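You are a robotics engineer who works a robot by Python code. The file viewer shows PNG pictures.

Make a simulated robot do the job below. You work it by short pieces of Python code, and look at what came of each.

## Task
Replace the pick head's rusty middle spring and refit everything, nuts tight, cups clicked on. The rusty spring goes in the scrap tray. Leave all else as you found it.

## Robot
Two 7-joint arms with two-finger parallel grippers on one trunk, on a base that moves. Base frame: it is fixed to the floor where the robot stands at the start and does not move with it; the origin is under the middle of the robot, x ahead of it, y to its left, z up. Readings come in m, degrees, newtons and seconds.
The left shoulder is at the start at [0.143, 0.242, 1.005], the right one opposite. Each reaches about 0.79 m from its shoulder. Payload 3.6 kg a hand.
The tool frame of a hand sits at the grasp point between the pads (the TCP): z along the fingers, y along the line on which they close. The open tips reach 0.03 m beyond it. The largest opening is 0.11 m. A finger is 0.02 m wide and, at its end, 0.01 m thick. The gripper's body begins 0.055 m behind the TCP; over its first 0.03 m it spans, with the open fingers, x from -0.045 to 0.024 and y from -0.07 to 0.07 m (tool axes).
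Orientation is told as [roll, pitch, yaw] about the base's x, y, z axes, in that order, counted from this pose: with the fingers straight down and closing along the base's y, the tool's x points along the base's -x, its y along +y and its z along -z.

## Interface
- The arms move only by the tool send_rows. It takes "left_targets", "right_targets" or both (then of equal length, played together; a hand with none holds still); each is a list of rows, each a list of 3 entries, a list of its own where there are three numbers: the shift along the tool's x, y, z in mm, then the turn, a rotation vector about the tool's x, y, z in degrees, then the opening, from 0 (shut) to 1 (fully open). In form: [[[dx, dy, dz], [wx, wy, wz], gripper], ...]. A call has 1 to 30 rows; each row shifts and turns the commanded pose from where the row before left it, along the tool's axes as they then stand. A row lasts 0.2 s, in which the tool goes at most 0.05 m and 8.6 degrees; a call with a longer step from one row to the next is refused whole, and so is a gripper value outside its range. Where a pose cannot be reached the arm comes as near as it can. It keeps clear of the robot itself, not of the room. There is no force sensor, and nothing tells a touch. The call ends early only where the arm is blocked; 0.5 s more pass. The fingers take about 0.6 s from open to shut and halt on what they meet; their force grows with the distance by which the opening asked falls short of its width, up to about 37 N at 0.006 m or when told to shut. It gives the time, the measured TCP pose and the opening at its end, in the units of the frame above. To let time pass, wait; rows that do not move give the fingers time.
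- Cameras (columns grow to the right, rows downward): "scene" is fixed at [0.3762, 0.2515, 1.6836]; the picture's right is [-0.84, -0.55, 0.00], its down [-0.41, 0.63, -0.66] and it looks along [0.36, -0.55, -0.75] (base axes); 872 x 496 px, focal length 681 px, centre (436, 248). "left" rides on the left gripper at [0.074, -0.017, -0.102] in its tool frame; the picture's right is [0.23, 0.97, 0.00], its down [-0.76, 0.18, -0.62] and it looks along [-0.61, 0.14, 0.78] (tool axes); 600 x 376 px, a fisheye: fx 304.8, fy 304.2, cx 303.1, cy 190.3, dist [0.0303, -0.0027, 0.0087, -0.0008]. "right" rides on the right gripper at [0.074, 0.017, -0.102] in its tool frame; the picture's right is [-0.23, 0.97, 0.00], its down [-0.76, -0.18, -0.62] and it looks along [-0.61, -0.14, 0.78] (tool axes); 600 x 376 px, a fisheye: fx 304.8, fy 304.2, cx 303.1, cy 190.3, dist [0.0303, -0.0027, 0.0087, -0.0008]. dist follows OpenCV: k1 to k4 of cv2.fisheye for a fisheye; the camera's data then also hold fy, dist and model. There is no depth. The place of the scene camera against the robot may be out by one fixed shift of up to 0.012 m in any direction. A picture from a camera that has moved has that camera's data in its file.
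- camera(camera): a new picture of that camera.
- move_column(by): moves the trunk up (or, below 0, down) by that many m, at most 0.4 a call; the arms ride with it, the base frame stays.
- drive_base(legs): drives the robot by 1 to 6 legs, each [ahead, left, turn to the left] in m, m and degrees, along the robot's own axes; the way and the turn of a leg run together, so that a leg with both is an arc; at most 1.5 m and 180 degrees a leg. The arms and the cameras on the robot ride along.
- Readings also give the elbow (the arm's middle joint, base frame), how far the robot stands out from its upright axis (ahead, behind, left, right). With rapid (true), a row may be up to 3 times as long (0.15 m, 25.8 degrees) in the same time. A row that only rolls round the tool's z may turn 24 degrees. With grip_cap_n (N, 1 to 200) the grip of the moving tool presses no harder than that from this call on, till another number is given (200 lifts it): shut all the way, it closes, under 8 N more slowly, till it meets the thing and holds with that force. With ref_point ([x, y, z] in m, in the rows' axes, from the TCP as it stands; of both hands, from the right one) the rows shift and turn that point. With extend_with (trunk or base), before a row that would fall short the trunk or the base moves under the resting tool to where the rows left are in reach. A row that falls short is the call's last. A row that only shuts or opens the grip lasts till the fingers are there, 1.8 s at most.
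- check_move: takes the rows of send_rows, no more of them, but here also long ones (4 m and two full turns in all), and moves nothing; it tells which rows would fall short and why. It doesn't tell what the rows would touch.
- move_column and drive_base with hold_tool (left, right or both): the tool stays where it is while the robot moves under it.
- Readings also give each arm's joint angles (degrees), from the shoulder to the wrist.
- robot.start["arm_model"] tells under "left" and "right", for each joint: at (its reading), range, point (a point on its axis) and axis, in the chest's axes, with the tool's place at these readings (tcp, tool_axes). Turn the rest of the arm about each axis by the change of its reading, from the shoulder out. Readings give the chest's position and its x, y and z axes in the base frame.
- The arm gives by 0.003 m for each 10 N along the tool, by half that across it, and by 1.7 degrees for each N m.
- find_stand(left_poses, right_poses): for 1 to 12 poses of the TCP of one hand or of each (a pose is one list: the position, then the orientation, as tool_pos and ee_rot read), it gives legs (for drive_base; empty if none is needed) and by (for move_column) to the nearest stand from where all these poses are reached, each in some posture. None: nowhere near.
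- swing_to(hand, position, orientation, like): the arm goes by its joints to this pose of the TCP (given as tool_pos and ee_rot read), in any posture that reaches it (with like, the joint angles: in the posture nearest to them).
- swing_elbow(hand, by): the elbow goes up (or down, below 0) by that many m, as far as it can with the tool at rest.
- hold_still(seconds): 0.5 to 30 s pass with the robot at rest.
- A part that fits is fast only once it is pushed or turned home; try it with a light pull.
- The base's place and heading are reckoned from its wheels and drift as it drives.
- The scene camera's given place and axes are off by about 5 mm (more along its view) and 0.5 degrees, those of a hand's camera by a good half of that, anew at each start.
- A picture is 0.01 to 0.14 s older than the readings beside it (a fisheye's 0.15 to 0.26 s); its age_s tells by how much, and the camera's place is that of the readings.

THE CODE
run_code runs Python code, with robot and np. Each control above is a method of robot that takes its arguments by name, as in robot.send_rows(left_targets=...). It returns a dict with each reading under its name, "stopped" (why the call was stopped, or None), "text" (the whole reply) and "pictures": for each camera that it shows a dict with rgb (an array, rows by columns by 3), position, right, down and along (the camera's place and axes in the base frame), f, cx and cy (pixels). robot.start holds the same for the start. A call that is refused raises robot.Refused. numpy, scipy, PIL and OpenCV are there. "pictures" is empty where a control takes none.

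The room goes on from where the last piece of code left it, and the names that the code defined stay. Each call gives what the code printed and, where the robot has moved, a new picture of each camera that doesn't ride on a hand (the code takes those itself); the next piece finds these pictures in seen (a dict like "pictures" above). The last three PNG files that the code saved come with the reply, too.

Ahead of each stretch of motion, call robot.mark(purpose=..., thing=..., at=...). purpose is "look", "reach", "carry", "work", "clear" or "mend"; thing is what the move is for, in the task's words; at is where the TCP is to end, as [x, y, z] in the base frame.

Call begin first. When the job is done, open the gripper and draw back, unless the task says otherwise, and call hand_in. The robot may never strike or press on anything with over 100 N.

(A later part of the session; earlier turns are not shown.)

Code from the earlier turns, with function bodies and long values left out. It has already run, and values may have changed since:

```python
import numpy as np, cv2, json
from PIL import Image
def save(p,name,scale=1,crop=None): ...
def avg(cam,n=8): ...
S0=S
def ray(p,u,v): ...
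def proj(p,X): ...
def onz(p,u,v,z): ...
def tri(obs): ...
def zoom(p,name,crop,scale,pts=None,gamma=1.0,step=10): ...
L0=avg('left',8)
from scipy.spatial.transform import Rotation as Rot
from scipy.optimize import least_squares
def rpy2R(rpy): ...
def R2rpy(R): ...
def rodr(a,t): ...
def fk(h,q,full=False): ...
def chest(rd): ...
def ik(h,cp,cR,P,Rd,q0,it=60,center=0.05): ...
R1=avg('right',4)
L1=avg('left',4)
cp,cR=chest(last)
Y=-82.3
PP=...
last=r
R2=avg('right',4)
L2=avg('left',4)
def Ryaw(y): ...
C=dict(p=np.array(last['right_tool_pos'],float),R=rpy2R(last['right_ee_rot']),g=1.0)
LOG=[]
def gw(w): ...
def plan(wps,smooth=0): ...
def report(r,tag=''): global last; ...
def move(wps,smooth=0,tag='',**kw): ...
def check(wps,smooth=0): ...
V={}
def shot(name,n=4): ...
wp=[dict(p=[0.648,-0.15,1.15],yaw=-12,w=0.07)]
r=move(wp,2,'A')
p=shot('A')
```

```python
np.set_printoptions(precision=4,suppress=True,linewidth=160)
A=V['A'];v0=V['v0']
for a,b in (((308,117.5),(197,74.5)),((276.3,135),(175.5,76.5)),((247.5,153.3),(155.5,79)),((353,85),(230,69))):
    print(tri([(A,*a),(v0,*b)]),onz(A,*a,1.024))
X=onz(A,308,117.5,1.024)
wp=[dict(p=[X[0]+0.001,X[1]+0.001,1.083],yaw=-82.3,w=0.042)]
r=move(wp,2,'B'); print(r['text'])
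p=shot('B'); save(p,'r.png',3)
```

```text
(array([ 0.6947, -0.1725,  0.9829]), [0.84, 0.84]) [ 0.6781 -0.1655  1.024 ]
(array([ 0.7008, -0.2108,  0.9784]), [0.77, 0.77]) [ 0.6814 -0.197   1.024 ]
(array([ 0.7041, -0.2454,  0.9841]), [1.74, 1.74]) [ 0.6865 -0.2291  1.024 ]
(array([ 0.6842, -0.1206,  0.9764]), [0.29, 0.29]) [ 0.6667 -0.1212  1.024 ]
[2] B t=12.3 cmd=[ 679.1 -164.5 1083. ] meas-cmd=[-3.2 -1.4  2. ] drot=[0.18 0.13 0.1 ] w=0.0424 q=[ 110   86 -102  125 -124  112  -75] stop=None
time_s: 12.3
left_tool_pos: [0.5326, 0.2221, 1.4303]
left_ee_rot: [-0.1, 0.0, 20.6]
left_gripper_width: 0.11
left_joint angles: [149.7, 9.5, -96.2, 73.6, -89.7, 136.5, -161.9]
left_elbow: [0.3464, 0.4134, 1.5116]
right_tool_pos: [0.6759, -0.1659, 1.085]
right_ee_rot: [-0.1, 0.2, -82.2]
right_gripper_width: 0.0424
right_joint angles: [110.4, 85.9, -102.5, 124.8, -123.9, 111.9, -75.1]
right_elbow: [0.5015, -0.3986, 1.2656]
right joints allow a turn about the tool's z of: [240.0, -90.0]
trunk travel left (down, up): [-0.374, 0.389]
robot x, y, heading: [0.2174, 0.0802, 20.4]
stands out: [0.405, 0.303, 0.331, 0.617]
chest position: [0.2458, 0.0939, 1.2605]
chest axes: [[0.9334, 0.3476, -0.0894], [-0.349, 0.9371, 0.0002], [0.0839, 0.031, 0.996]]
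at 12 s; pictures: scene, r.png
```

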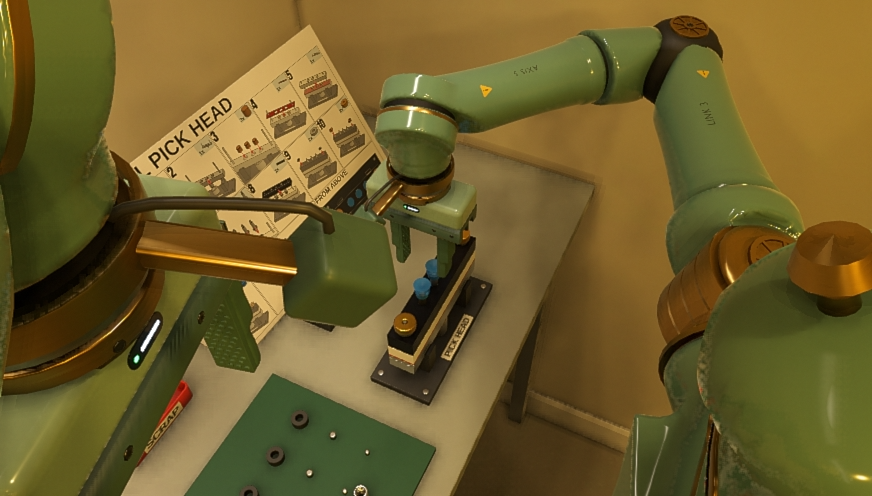

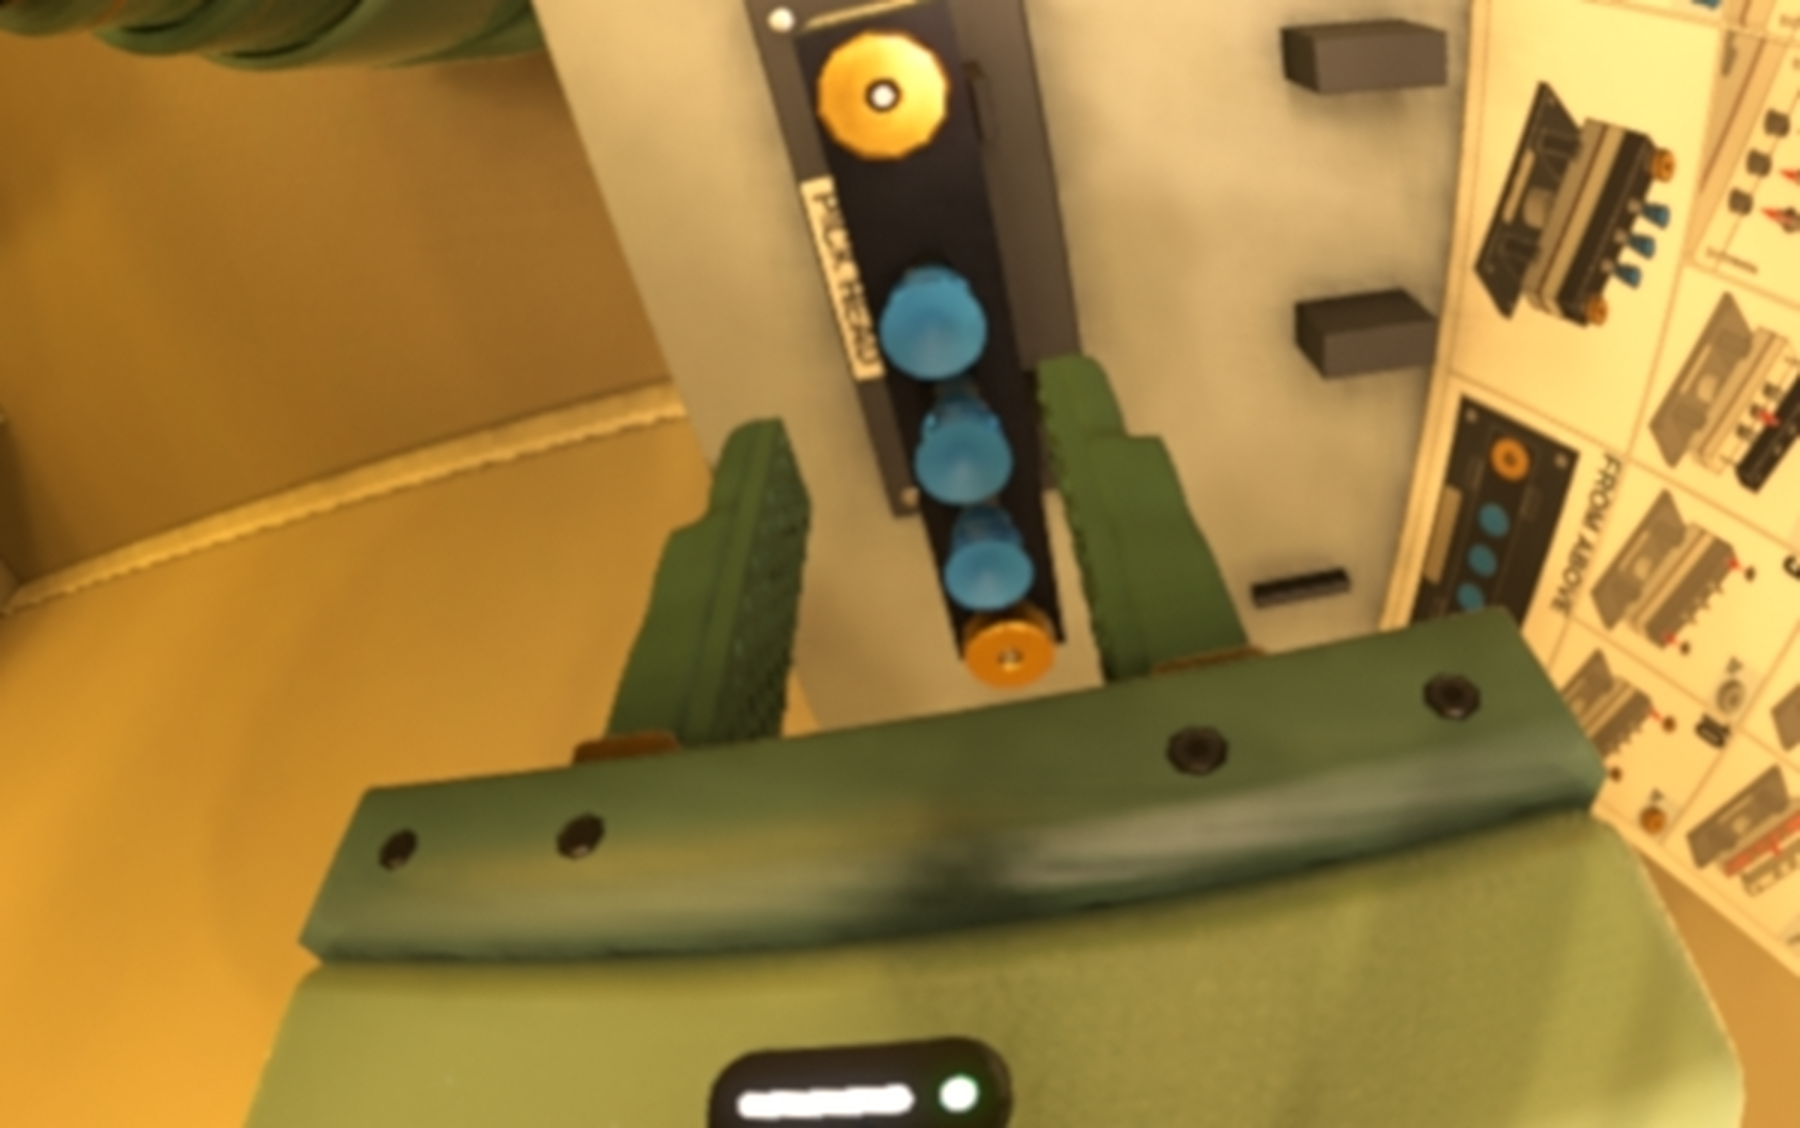

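```python
def camtool(p):
    l=LOG[p['log']];Rc=np.array([p['right'],p['down'],p['along']]).T
    return l['mR'].T@(np.array(p['position'])-l['mp']), l['mR'].T@Rc
for k in V: 
    t,Rc=camtool(V[k]); print(k,t,Rc.T.ravel())
tN=np.mean([camtool(V[k])[0] for k in V],0); RN=Rot.from_matrix([camtool(V[k])[1] for k in V]).mean().as_matrix()
def mkcam(p,pos,Rc):
    q=dict(p); q['position']=pos; q['right'],q['down'],q['along']=Rc.T; return q
def fingerpts(w):
    return np.array([[x,s*(w/2+t),z] for s in(-1,1) for x in(.01,-.01) for t in (0,) for z in np.arange(.03,-.031,-.005)])
ims=[]
for k,crop in (('v0',(150,90,480,230)),('A',(150,90,480,230)),('B',(150,90,480,230))):
    c=mkcam(V[k],tN,RN)
    zoom(V[k],f'f{k}.png',crop,5,proj(c,fingerpts(V[k]['w'])),gamma=0.7)
```

```text
v0 [ 0.0728  0.0144 -0.103 ] [-0.2277  0.9737  0.0008 -0.7617 -0.1778 -0.623  -0.6065 -0.1426  0.7821]
A [ 0.0709  0.0146 -0.1036] [-0.2271  0.9738 -0.001  -0.7614 -0.1783 -0.6234 -0.6071 -0.1407  0.782 ]
B [ 0.0729  0.0185 -0.1018] [-0.227   0.9739  0.001  -0.7606 -0.1766 -0.6249 -0.6083 -0.1427  0.7807]
at 12 s; pictures: fv0.png, fA.png, fB.png
```

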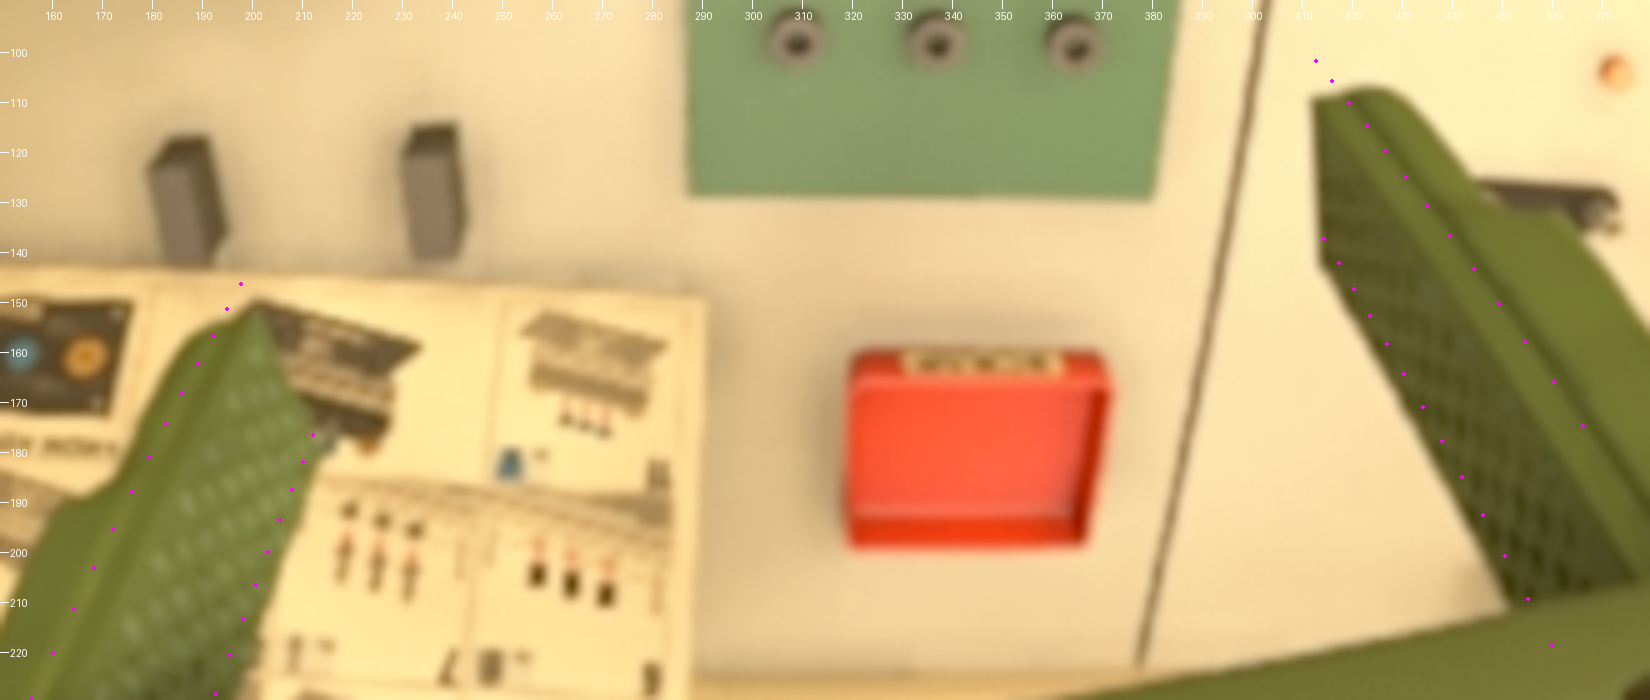

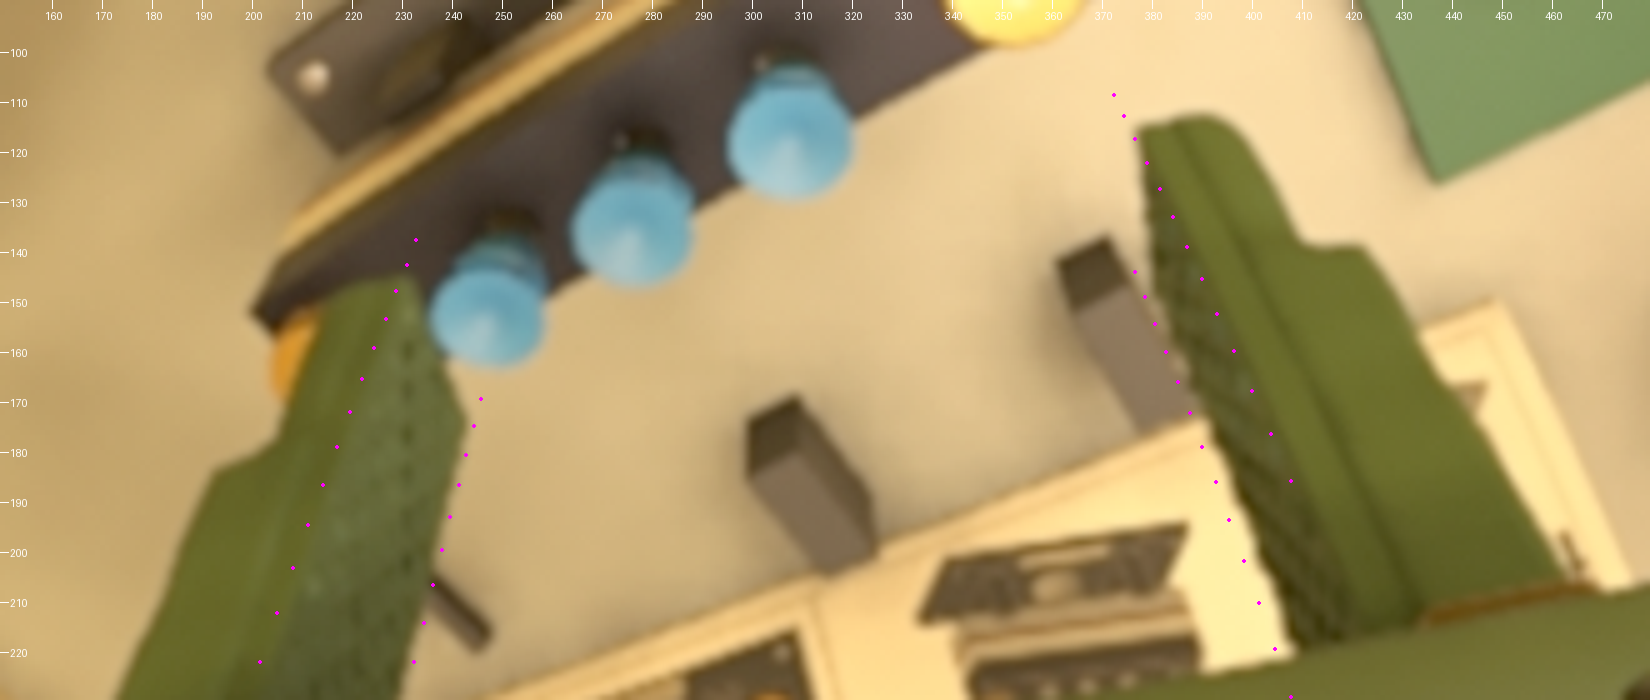

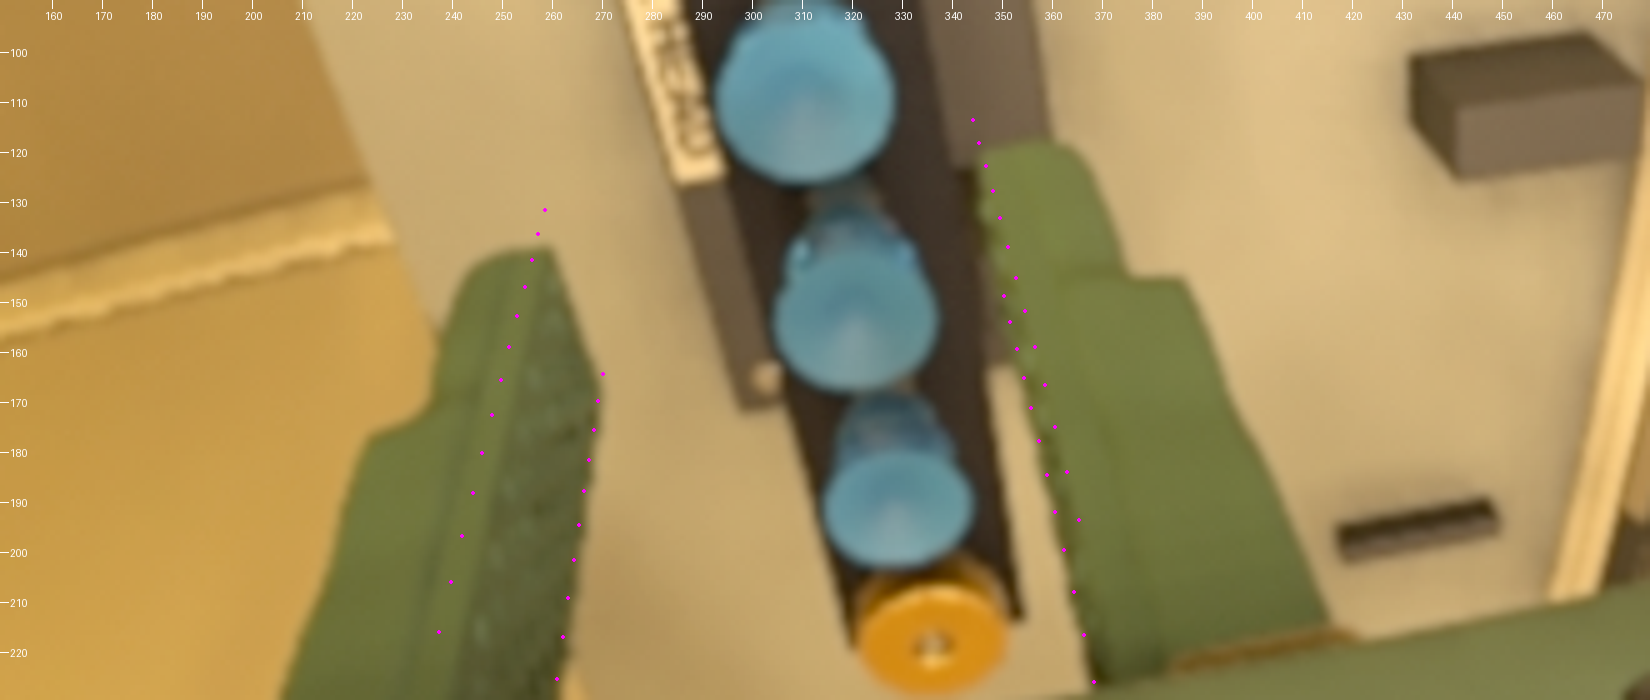

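```python
r=robot.camera(camera='right'); print(r.keys()); print(r['text']); p=r['pictures']['right']; print({k:v for k,v in p.items() if k!='rgb'})
print(V['B']['position'])
tG=np.array([0.074,0.017,-0.102])
for k in V:
    p_=V[k];l=LOG[p_['log']];Rc=np.array([p_['right'],p_['down'],p_['along']]).T
    Rt=Rc@RN.T; T=p_['position']-Rt@tG
    Tq,Rq=fk('right',l['q']); Tq=l['ch'][0]+l['ch'][1]@Tq
    print(k,'cam-cmd',(T-l['cp'])*1000,np.degrees(Rot.from_matrix(Rt@l['cR'].T).as_rotvec()),'meas-cmd',(l['mp']-l['cp'])*1000,'fk-cmd',(Tq-l['cp'])*1000, p_['age_s'])
d=np.abs(p['rgb'].astype(float)-V['B']['rgb']).mean(2); print(d.mean(),d.max())
Image.fromarray(np.clip(d*10,0,255).astype(np.uint8)).resize((1200,752)).save('d.png')
```

```text
dict_keys(['stopped', 'text', 'taken', 'pictures'])
taken
{'position': array([ 0.6846, -0.0915,  1.187 ]), 'right': array([ 0.9957, -0.0927, -0.0035]), 'down': array([-0.0704, -0.7795,  0.6225]), 'along': array([-0.0605, -0.6195, -0.7826]), 'f': 304.8, 'cx': 303.1, 'cy': 190.3, 'fy': 304.2, 'dist': array([ 0.0303, -0.0027,  0.0087, -0.0008]), 'model': 'fisheye', 'age_s': 0.191}
[ 0.6846 -0.0915  1.187 ]
v0 cam-cmd [ 1.9749 -2.1507  0.8832] [-0.0359  0.0436 -0.0289] meas-cmd [0. 0. 0.] fk-cmd [-1.1267 -1.0222  2.4341] 0.182
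A cam-cmd [ 0.5139 -5.5663  3.5248] [ 0.0254  0.2146 -0.0883] meas-cmd [-2.  -2.7  2. ] fk-cmd [-2.2008 -2.6387  2.069 ] 0.175
B cam-cmd [-1.5927 -2.385   1.883 ] [0.1086 0.1779 0.1178] meas-cmd [-3.1952 -1.3583  2.    ] fk-cmd [-3.8065 -0.758   2.7389] 0.191
3.2375354609929077 8.666666666666666
at 12 s; pictures: d.png
```

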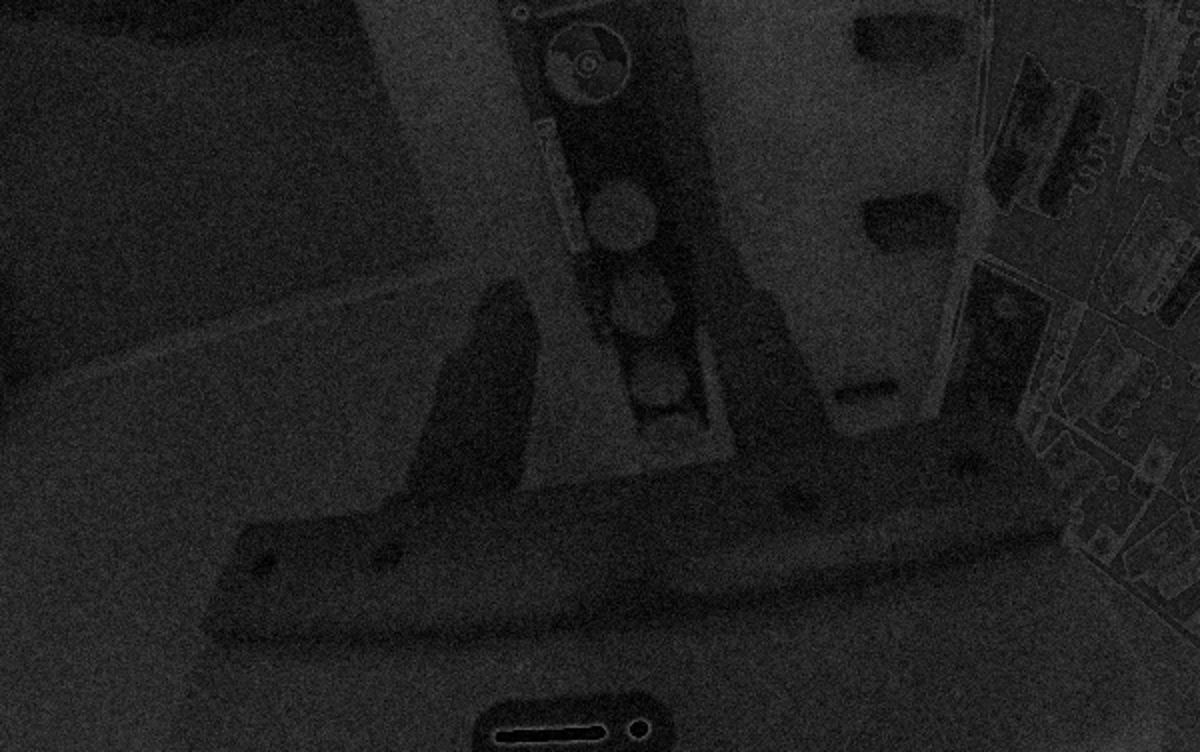

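```python
from scipy.ndimage import map_coordinates, gaussian_filter
def rebase(dp,drot):
    G=Rot.from_rotvec(np.radians(drot)).as_matrix(); c0=C['p'].copy()
    for l in LOG:
        l['cp']=c0+G@(l['cp']-c0)+dp; l['cR']=G@l['cR']
    C['p']=c0+dp; C['R']=G@C['R']
rebase(np.array([-2.6,-1.9,2.0])/1000,[0.06,0.18,0.0])
def ellipse(p,u,v,ru,rv=None,arc=(0,360),search=3,n=72,show=False):
    """edge points round a guessed ellipse"""
    rv=rv or ru; a=gaussian_filter(p['rgb'].astype(float),(0.5,0.5,0)); out=[]
    for t in np.radians(np.linspace(arc[0],arc[1],n,endpoint=False)):
        c=np.array([u+ru*np.cos(t),v+rv*np.sin(t)]); nn=np.array([np.cos(t)/ru,np.sin(t)/rv]); nn/=np.linalg.norm(nn)
        e=edge1(a,c,nn,search)
        if e is not None: out.append(e[0])
    return np.array(out)
def edge1(a,c,nn,search,minmag=3):
    s=np.arange(-search-1,search+1.01,0.25); P=c+s[:,None]*nn
    if P[:,0].min()<1 or P[:,1].min()<1 or P[:,0].max()>a.shape[1]-2 or P[:,1].max()>a.shape[0]-2: return None
    val=np.stack([map_coordinates(a[...,k],[P[:,1],P[:,0]],order=1) for k in range(3)],1)
    g=np.linalg.norm(val[8:]-val[:-8],axis=1)/2; ss=s[4:-4]; i=g.argmax()
    if i==0 or i==len(g)-1 or g[i]<minmag: return None
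    lo,hi=max(i-4,0),min(i+5,len(g)); w=np.clip(g[lo:hi]-0.75*g[i],0,None); o=(ss[lo:hi]*w).sum()/w.sum()
    return c+o*nn,g[i],o
def blob(p,u,v,r=5,dark=False):
    g=p['rgb'].astype(float).mean(2); g=-g if dark else g
    for it in range(4):
        x0,y0=int(round(u)),int(round(v)); ys,xs=np.mgrid[max(y0-r,0):y0+r+1,max(x0-r,0):x0+r+1]; w=g[ys,xs]
        m=(xs-u)**2+(ys-v)**2<=r*r; bg=np.percentile(w[m],30); w=np.clip(w-bg-0.3*(w[m].max()-bg),0,None)*m
        u,v=(xs*w).sum()/w.sum(),(ys*w).sum()/w.sum()
    return u,v
B=V['B']
zoom(B,'b.png',(230,0,390,240),7,gamma=0.6)
zoom(A,'a.png',(190,0,400,180),7,gamma=0.6)
```

```text
at 12 s; pictures: b.png, a.png
```

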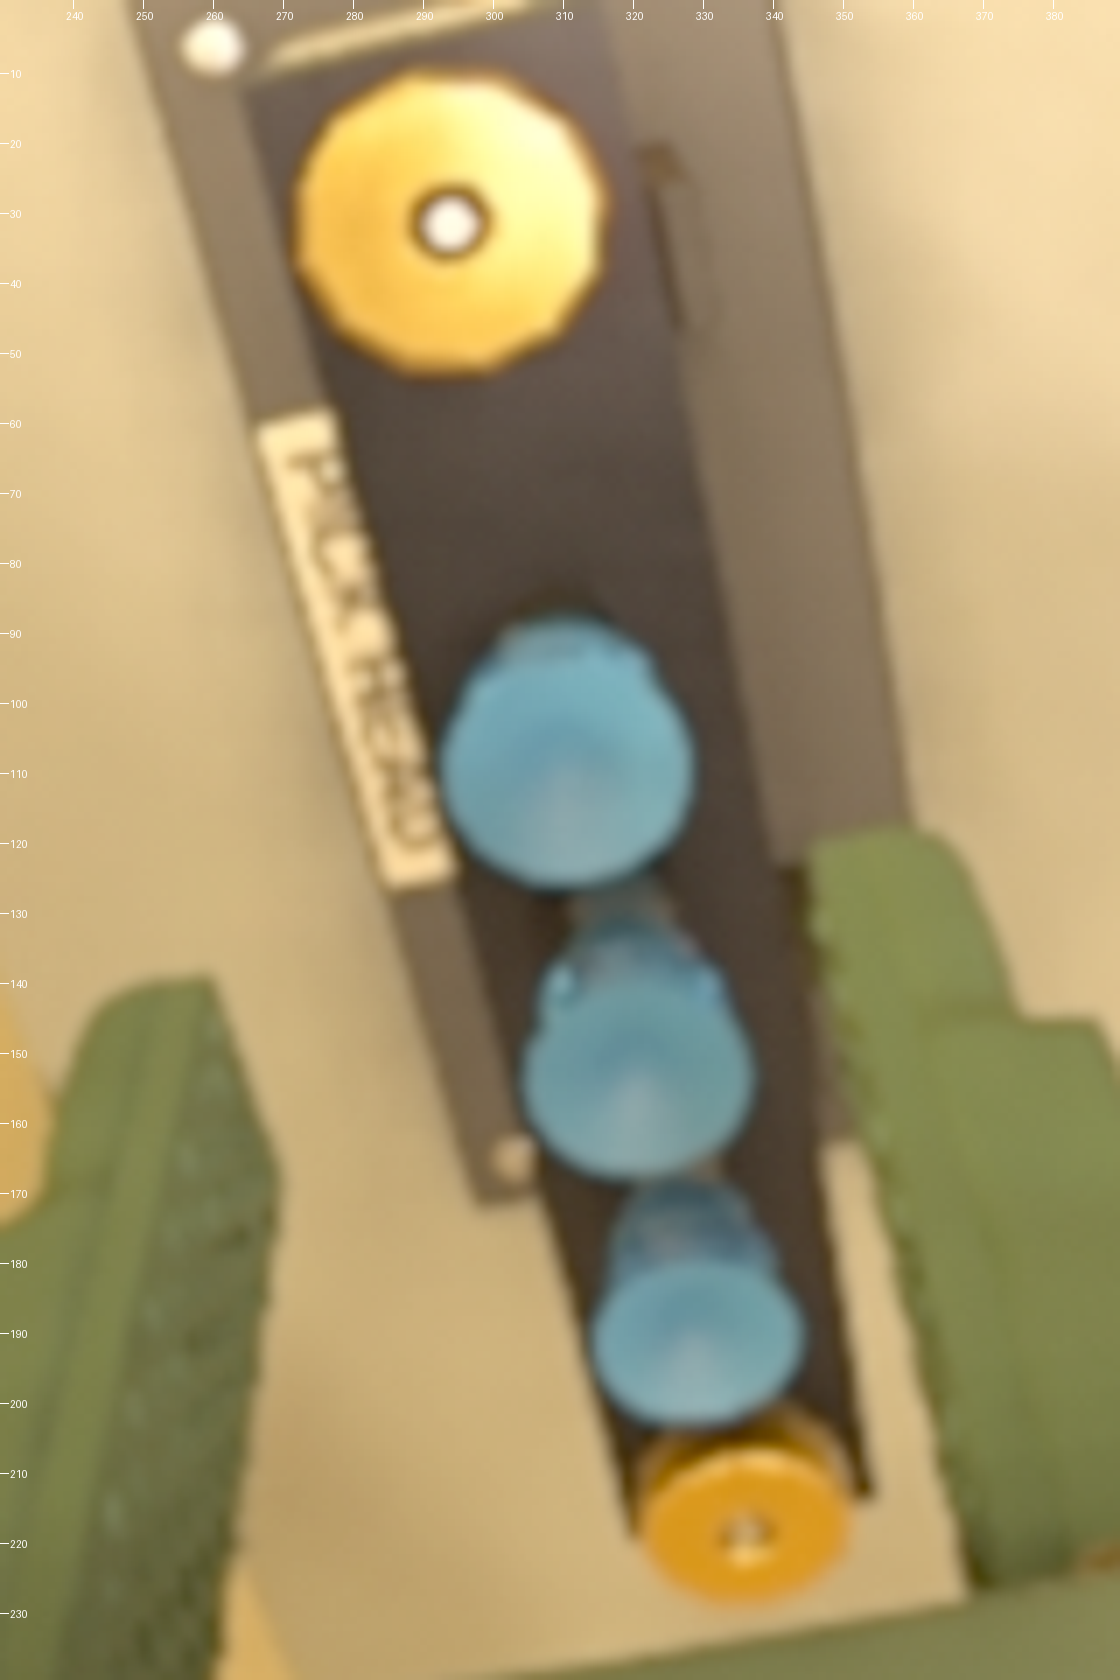

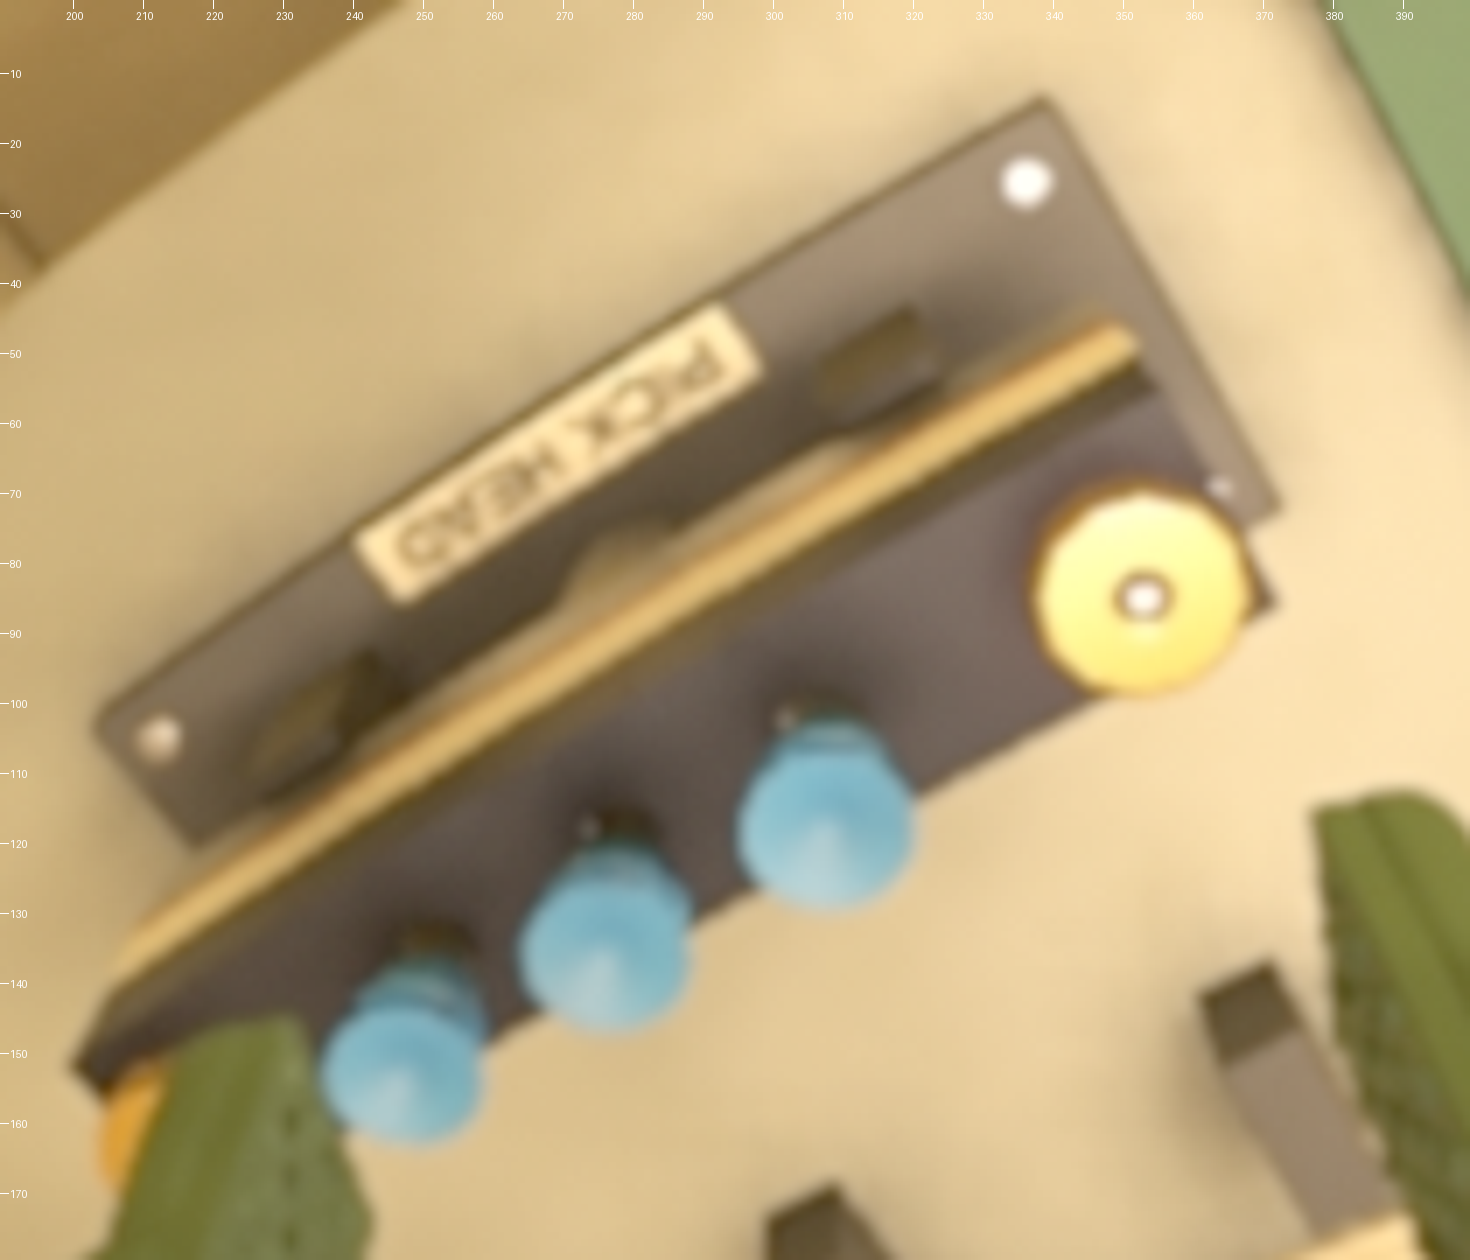

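```python
OBS={}
def ob(view,**kw):
    OBS.setdefault(view,{}).update(kw)
def bl(view,r=4,dark=False,**kw):
    p=S0 if view=='S' else V[view]
    ob(view,**{k:blob(p,*uv,r=r,dark=dark) for k,uv in kw.items()})
ob('A',nutL=(352.7,85.0),cupL=(307.4,117.8),cupM=(275.8,135.7),cupR=(246.7,153.0),s2=(336,25.5),s3=(212,105.2),lab1=(292.5,42.5),lab2=(298.7,52.3),lab3=(247,86),lab4=(239.8,76.8),covNL=(355,56),covFL=(372,85.7),covNR=(199,152),mat1=(436.7,126.5),mat4=(542.3,74.7))
bl('A',sp1=(422,6.8),cp1=(437.5,41.7),cp2=(472.3,25),cp3=(505,10.5)); bl('A',dark=True,r1=(451.5,75),r2=(484.5,58.5),r3=(516,44))
ob('B',nutL=(293.7,31.3),nutR=(335.4,217.7),cupL=(310.5,109.2),cupM=(320.5,153.2),cupR=(329.1,191.2),s2=(259.8,6),s3=(302.7,165.1),lab1=(266,60.3),lab4=(284.8,126.7),covNL=(263.5,12.5),covNR=(319.5,219.7),covFR=(354.5,213.7))
ob('S',nutL=(404.2,321.7),nutR=(459.6,232),cupL=(421.7,284.5),cupM=(433.4,266),cupR=(445,247.5),s1=(380.5,372.3),s2=(425.2,391.3),s3=(482.9,285.8),lab1=(449.7,360.7),lab2=(440.3,356.7),lab3=(464,313),lab4=(473,316.3),covNL=(412.5,344),covFL=(386.7,334),covNR=(475.3,237),mat1=(272.5,373),mat2=(435.3,448))
bl('S',r=3,sp1=(367,452),sp2=(344.3,491),cp1=(332.5,435),cp2=(309.3,473)); bl('S',r=3,dark=True,r1=(299,417),r2=(274.5,454))
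ob('v0',nutL=(229.8,69),nutR=(134.5,78),cupL=(197,74.5),cupM=(175.3,76.3),cupR=(155.3,78.7),mat1=(287,128.8),mat4=(380.3,129.6),mat2=(285,7.5))
bl('v0',r=3,sp1=(310,47.5),sp2=(340,48.5),sp3=(369,49.5),cp1=(309.5,73.5),cp2=(338.5,74),cp3=(367,75),s1=(253,68.5),s2=(250.5,33.5),s3=(152,43.5)); bl('v0',r=3,dark=True,r1=(309.2,98.3),r2=(337.2,98.6),r3=(364.8,99.1))
FING={'v0':{(-1,1):(201,151),(1,1):(411.5,109),(1,-1):(413.3,142)},'A':{(-1,1):(232,145),(-1,-1):(243,175),(1,1):(376.7,115)},'B':{(-1,1):(260,139),(-1,-1):(269.7,168.5),(1,1):(345,120)}}
HE=dict(t=tG.copy(),R=RN.copy()); PT={}; POSE={}
def toolpose(k):
    if k in POSE: return POSE[k]
    l=LOG[V[k]['log']]; return l['cp'],l['cR']
def cam(k,pose=None):
    T,Rt=pose or toolpose(k); return mkcam(V[k],T+Rt@HE['t'],Rt@HE['R'])
def rv(v): return Rot.from_rotvec(v).as_matrix()
FP=dict(x=0.009,z=0.028)
SIG={}
def BA(verbose=True):
    views=[k for k in OBS if k!='S']; cnt={}
    for k in OBS:
        for n in OBS[k]: cnt[n]=cnt.get(n,0)+1
    names=[n for n in cnt if cnt[n]>=2]
    for n in names:
        if n not in PT: PT[n]=tri([((S0 if k=='S' else cam(k)),*OBS[k][n]) for k in OBS if n in OBS[k]])[0]
    fv=list(FING); nv=len(views)
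    x0=np.r_[np.zeros(14),np.zeros(6*nv),np.zeros(len(fv)),np.concatenate([PT[n] for n in names])*1000]
    RS=np.array([S0['right'],S0['down'],S0['along']]).T; RS=Rot.from_matrix(RS).as_matrix()
    def unpack(x):
        t=tG+x[:3]/1000;Rc=RN@rv(np.radians(x[3:6]))
        sc=mkcam(S0,S0['position']+x[6:9]/1000,rv(np.radians(x[9:12]))@RS)
        poses={}
        for i,k in enumerate(views):
            l=LOG[V[k]['log']];d=x[14+6*i:20+6*i];poses[k]=(l['cp']+d[:3]/1000,rv(np.radians(d[3:]))@l['cR'])
        o=14+6*nv
        return t,Rc,sc,poses,x[o:o+len(fv)],dict(zip(names,x[o+len(fv):].reshape(-1,3)/1000))
    def res(x,detail=False):
        t,Rc,sc,poses,dw,pts=unpack(x); r=[x[:3]/2.0,x[3:6]/0.3,x[6:9]/10,x[9:12]/0.7,[x[12]/1.0,x[13]/1.0]];det={}
        for i,k in enumerate(views):
            l=LOG[V[k]['log']];d=x[14+6*i:20+6*i];s=SIG.get(k,0.5)
            r+=[d[:3]/s,d[3:]/(0.25*s),(poses[k][0]-l['mp'])*1000/0.9,np.degrees(Rot.from_matrix(poses[k][1]@l['mR'].T).as_rotvec())/0.15]
        for k in OBS:
            c=sc if k=='S' else mkcam(V[k],poses[k][0]+poses[k][1]@t,poses[k][1]@Rc)
            ns=[n for n in OBS[k] if n in pts]
            if not ns: continue
            e=proj(c,np.array([pts[n] for n in ns]))-np.array([OBS[k][n] for n in ns]); r.append(e.ravel()/0.4); det[k]=dict(zip(ns,e))
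        for j,k in enumerate(fv):
            c=mkcam(V[k],t,Rc);w=V[k]['w']+dw[j]/1000
            e=proj(c,np.array([[sx*(0.009+x[12]/1000),sy*w/2,0.029+x[13]/1000] for sy,sx in FING[k]]))-np.array(list(FING[k].values())); r+=[e.ravel()/0.6,[dw[j]/2]]; det['f'+k]=dict(zip(FING[k],e))
        return det if detail else np.concatenate(r)
    s=least_squares(res,x0,loss='soft_l1',f_scale=2.0); t,Rc,sc,poses,dw,pts=unpack(s.x)
    global SC; SC=sc; HE.update(t=t,R=Rc); POSE.update(poses); PT.update(pts); FP.update(x=0.009+s.x[12]/1000,z=0.029+s.x[13]/1000)
    sd=np.sqrt(np.diag(np.linalg.inv(s.jac.T@s.jac)))
    print('HE',s.x[:6],'sd',sd[:6],'\nscene',s.x[6:12],'finger',FP,dw)
    for i,k in enumerate(views): print(k,np.round(s.x[14+6*i:20+6*i],2))
    for k,d in res(s.x,True).items(): print(k,'rms',round(float(np.sqrt(np.mean([e@e for e in d.values()]))),2),{n:e.round(1).tolist() for n,e in d.items() if e@e>1})
    if verbose:
        for i,n in enumerate(names): print(n,np.round(pts[n]*1000,1),np.round(sd[-3*len(names):].reshape(-1,3)[i],1))
SIG['v0']=1.5
BA()
```

```text
HE [ 2.1521 -0.7876 -2.2783 -0.0306  0.0036  0.0496] sd [0.7835 0.4341 1.2845 0.1444 0.1486 0.1272] 
scene [ 9.2103  3.3097 -4.6918  0.5275  0.1269 -0.6167] finger {'x': np.float64(0.009553237667292599), 'z': np.float64(0.029458004592283458)} [-0.1808  4.4218  0.9511]
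A [ 0.21 -0.23 -0.17 -0.04 -0.02 -0.07]
B [-0.05  0.41  0.12  0.   -0.02  0.09]
v0 [ 0.45  0.7  -1.65 -0.09  0.02 -0.08]
A rms 0.24 {}
B rms 0.19 {}
S rms 0.25 {}
v0 rms 0.25 {}
fv0 rms 0.81 {(-1, 1): [-0.1, 1.4]}
fA rms 0.7 {}
fB rms 0.76 {}
nutL [ 673.4 -118.1  993.9] [0.5 0.6 1.7]
cupL [ 679.4 -165.5 1010.9] [0.5 0.6 1.6]
cupM [ 683.7 -199.3 1010. ] [0.5 0.8 1.7]
cupR [ 688.  -233.3 1010. ] [0.6 0.9 1.7]
s2 [ 637.8 -106.7  874.3] [0.6 0.7 2.3]
s3 [ 661.6 -298.9  874.3] [0.8 1.6 3. ]
lab1 [ 635.8 -163.9  873.1] [0.6 0.8 2.5]
lab2 [ 650.  -162.2  873.6] [0.9 1.  2.9]
lab3 [ 660.9 -242.8  872.2] [1.1 1.7 3.9]
lab4 [ 645.8 -244.2  873.3] [0.7 1.2 2.8]
covNL [ 654.1 -105.5  976.7] [0.5 0.6 1.7]
covFL [ 688.3 -100.8  976.4] [0.8 0.7 2.1]
covNR [ 678.5 -297.4  974.6] [0.7 1.4 2.1]
mat1 [829.1 -21.  868.1] [1.6 1.1 3. ]
mat4 [804.6 174.  868.9] [2.4 2.4 4.1]
sp1 [653.1   2.1 874.6] [0.9 0.9 2.5]
cp1 [702.2   8.2 876.1] [1.  1.  2.6]
cp2 [695.3  62.1 876.3] [1.1 1.1 2.6]
cp3 [689.1 116.4 875.9] [1.4 1.9 3.7]
r1 [750.9  13.7 883.2] [1.2 1.  2.7]
r2 [745.8  68.2 880.9] [1.3 1.2 2.7]
r3 [739.1 123.4 878.8] [1.7 2.  3.8]
nutR [ 693.2 -278.8  992.9] [0.7 1.5 2.1]
s1 [704.3 -98.3 873.7] [1.4 1.3 3.8]
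mat2 [586.  -50.7 866.5] [1.  1.  3.4]
sp2 [646.4  55.8 874.4] [1.2 1.1 3.4]
at 12 s; pictures: none, as the robot has not moved
```

```python
def plan(wps,smooth=0):
    ps=[C['p'].copy()];Rs=[C['R'].copy()];gs=[C['g']]
    for w in wps:
        p0,R0_,g0=ps[-1],Rs[-1],gs[-1]
        p1=np.array(w.get('p',p0),float)+np.array(w.get('d',[0,0,0]),float)
        R1_=w['R'] if 'R' in w else (Ryaw(w['yaw']) if 'yaw' in w else R0_)
        g1=gw(w['w']) if 'w' in w else g0
        rv_=Rot.from_matrix(R0_.T@R1_).as_rotvec()
        if 'roll' in w: rv_=np.radians([0,0,w['roll']])
        n=w.get('n',int(max(1,np.ceil(np.linalg.norm(p1-p0)*1000/w.get('v',36)-1e-6),np.ceil(np.degrees(np.linalg.norm(rv_))/w.get('vr',8)-1e-6))))
        for i in range(1,n+1):
            s=i/n; ps.append(p0+(p1-p0)*s); Rs.append(R0_@Rot.from_rotvec(rv_*s).as_matrix()); gs.append(g1)
    for k in range(smooth):
        pp=[ps[0]]+ps+[ps[-1]];RR=[Rs[0]]+Rs+[Rs[-1]];gg=[gs[0]]+gs+[gs[-1]]
        ps=[(pp[i]+pp[i+1])/2 for i in range(len(pp)-1)]
        Rs=[RR[i]@Rot.from_rotvec(Rot.from_matrix(RR[i].T@RR[i+1]).as_rotvec()/2).as_matrix() for i in range(len(RR)-1)]
        gs=[gg[i+(k%2==0)] for i in range(len(gg)-1)]
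    rows=[]
    for i in range(1,len(ps)):
        d=Rs[i-1].T@(ps[i]-ps[i-1])*1000; w=np.degrees(Rot.from_matrix(Rs[i-1].T@Rs[i]).as_rotvec())
        rows.append([[round(float(x),4)+0.0 for x in d],[round(float(x),4)+0.0 for x in w],round(float(gs[i]),5)])
    if smooth and not any(rows[0][0]+rows[0][1]) and rows[0][2]==round(C['g'],5): rows,ps,Rs,gs=rows[1:],ps[1:],Rs[1:],gs[1:]
    return rows,ps,Rs,gs
Y=-82.9
def circ(c,r,n=48):
    t=np.linspace(0,2*np.pi,n,endpoint=False); return np.array(c)+r*np.stack([np.cos(t),np.sin(t),0*t],1)
G={}
G['cupL']=np.array([0.6794,-0.1655,1.0225])
r=move([dict(p=G['cupL']+[0,0,0.03],yaw=Y,v=20),dict(p=G['cupL'],v=15)],1,'cupL pre')
p=shot('C'); c=cam('C')
zoom(p,'r.png',(220,20,400,240),6,proj(c,np.vstack([circ(PT[k],0.011) for k in('cupL','cupM','cupR')]+[PT['nutL'],PT['nutR'],PT['s3']])),gamma=0.7)
```

```text
[3] cupL pre t=13.7 cmd=[ 679.4 -165.5 1022.5] meas-cmd=[0.8 0.2 0.2] drot=[-0.22  0.17 -0.  ] w=0.0424 q=[ 102   85 -106  124 -125   98  -68] stop=None
at 14 s; pictures: scene, r.png
```

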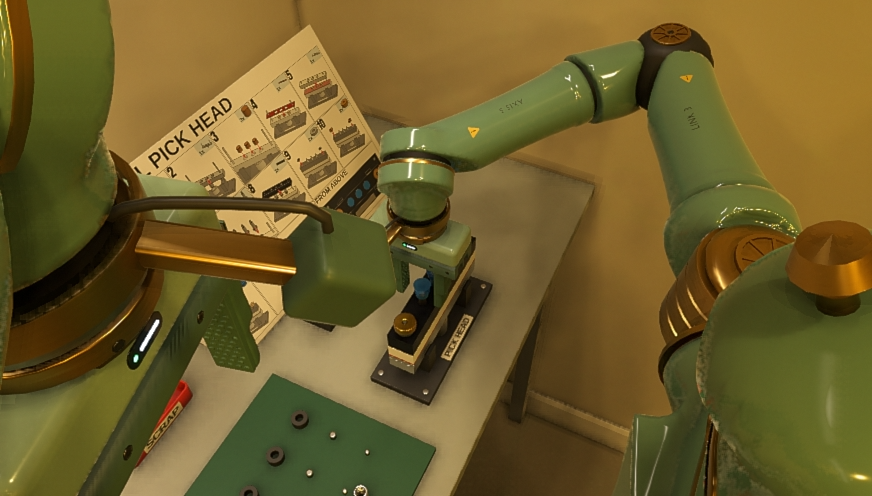

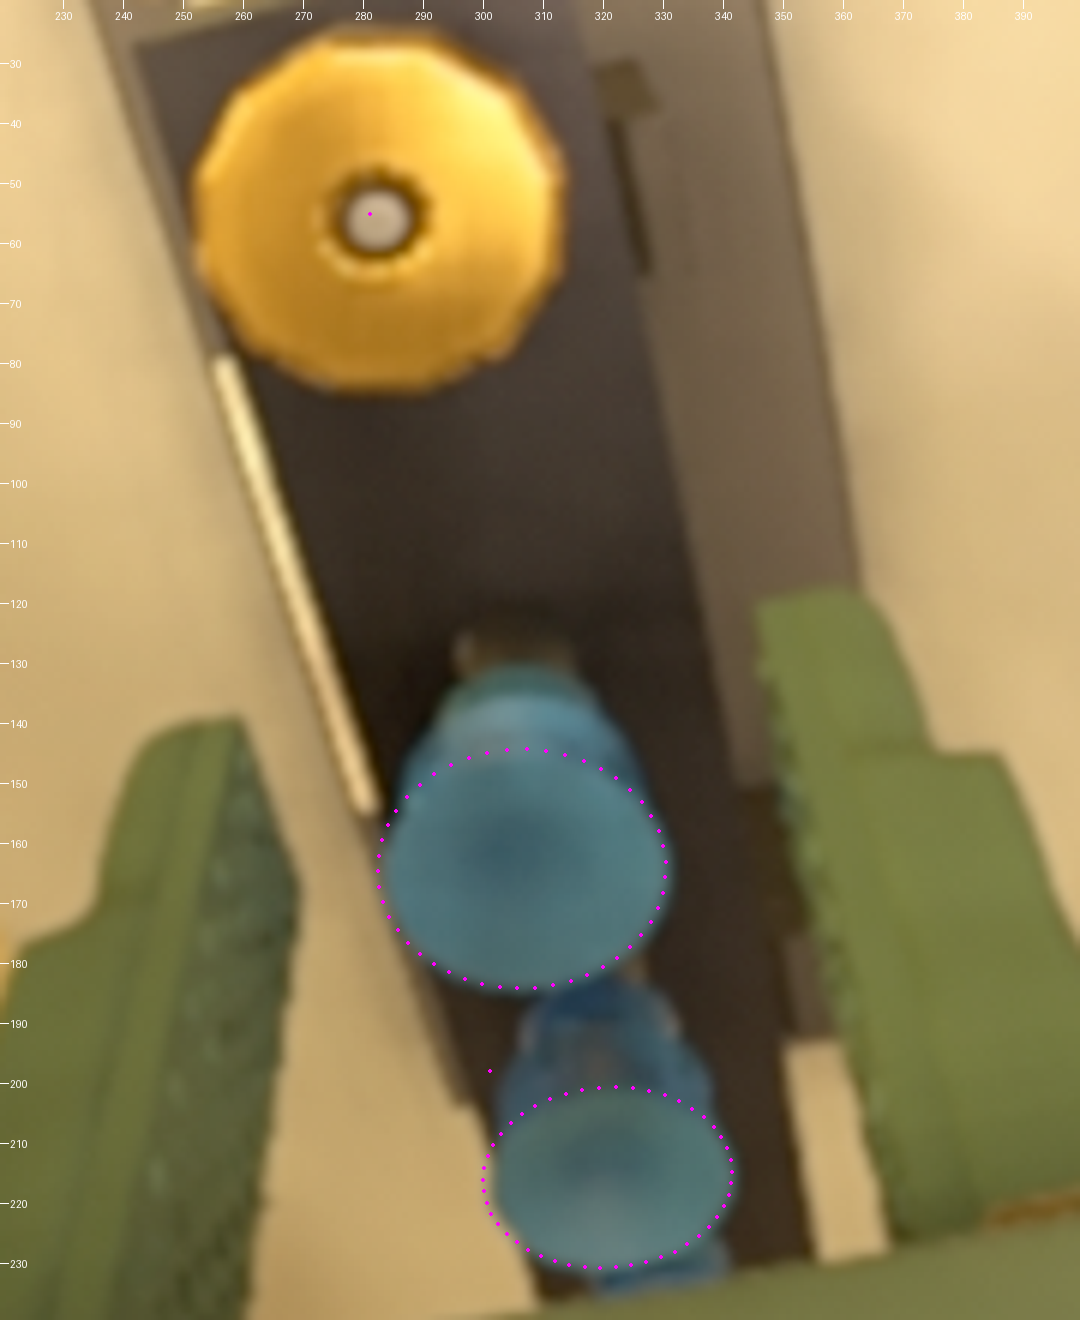

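```python
ob('C',nutL=(282.3,55.5),cupL=(307,164.3),cupM=(321.5,216),covNL=(241.7,27))
FING['C']={(-1,1):(259.7,139),(-1,-1):(269.7,168.5),(1,1):(345.2,120)}
r=move([dict(w=0.010,n=1)],0,'cupL grip')
p=shot('C2'); c=cam('C2')
zoom(p,'r.png',(220,20,400,240),6,proj(c,np.vstack([circ(PT[k],0.011) for k in('cupL','cupM')]+[PT['nutL']])),gamma=0.7)
```

```text
[4] cupL grip t=14.3 cmd=[ 679.4 -165.5 1022.5] meas-cmd=[1.3 0.  0.5] drot=[-0.22  0.17 -0.  ] w=0.0193 q=[ 102   85 -106  123 -125   98  -68] stop=None
at 14 s; pictures: scene, r.png
```

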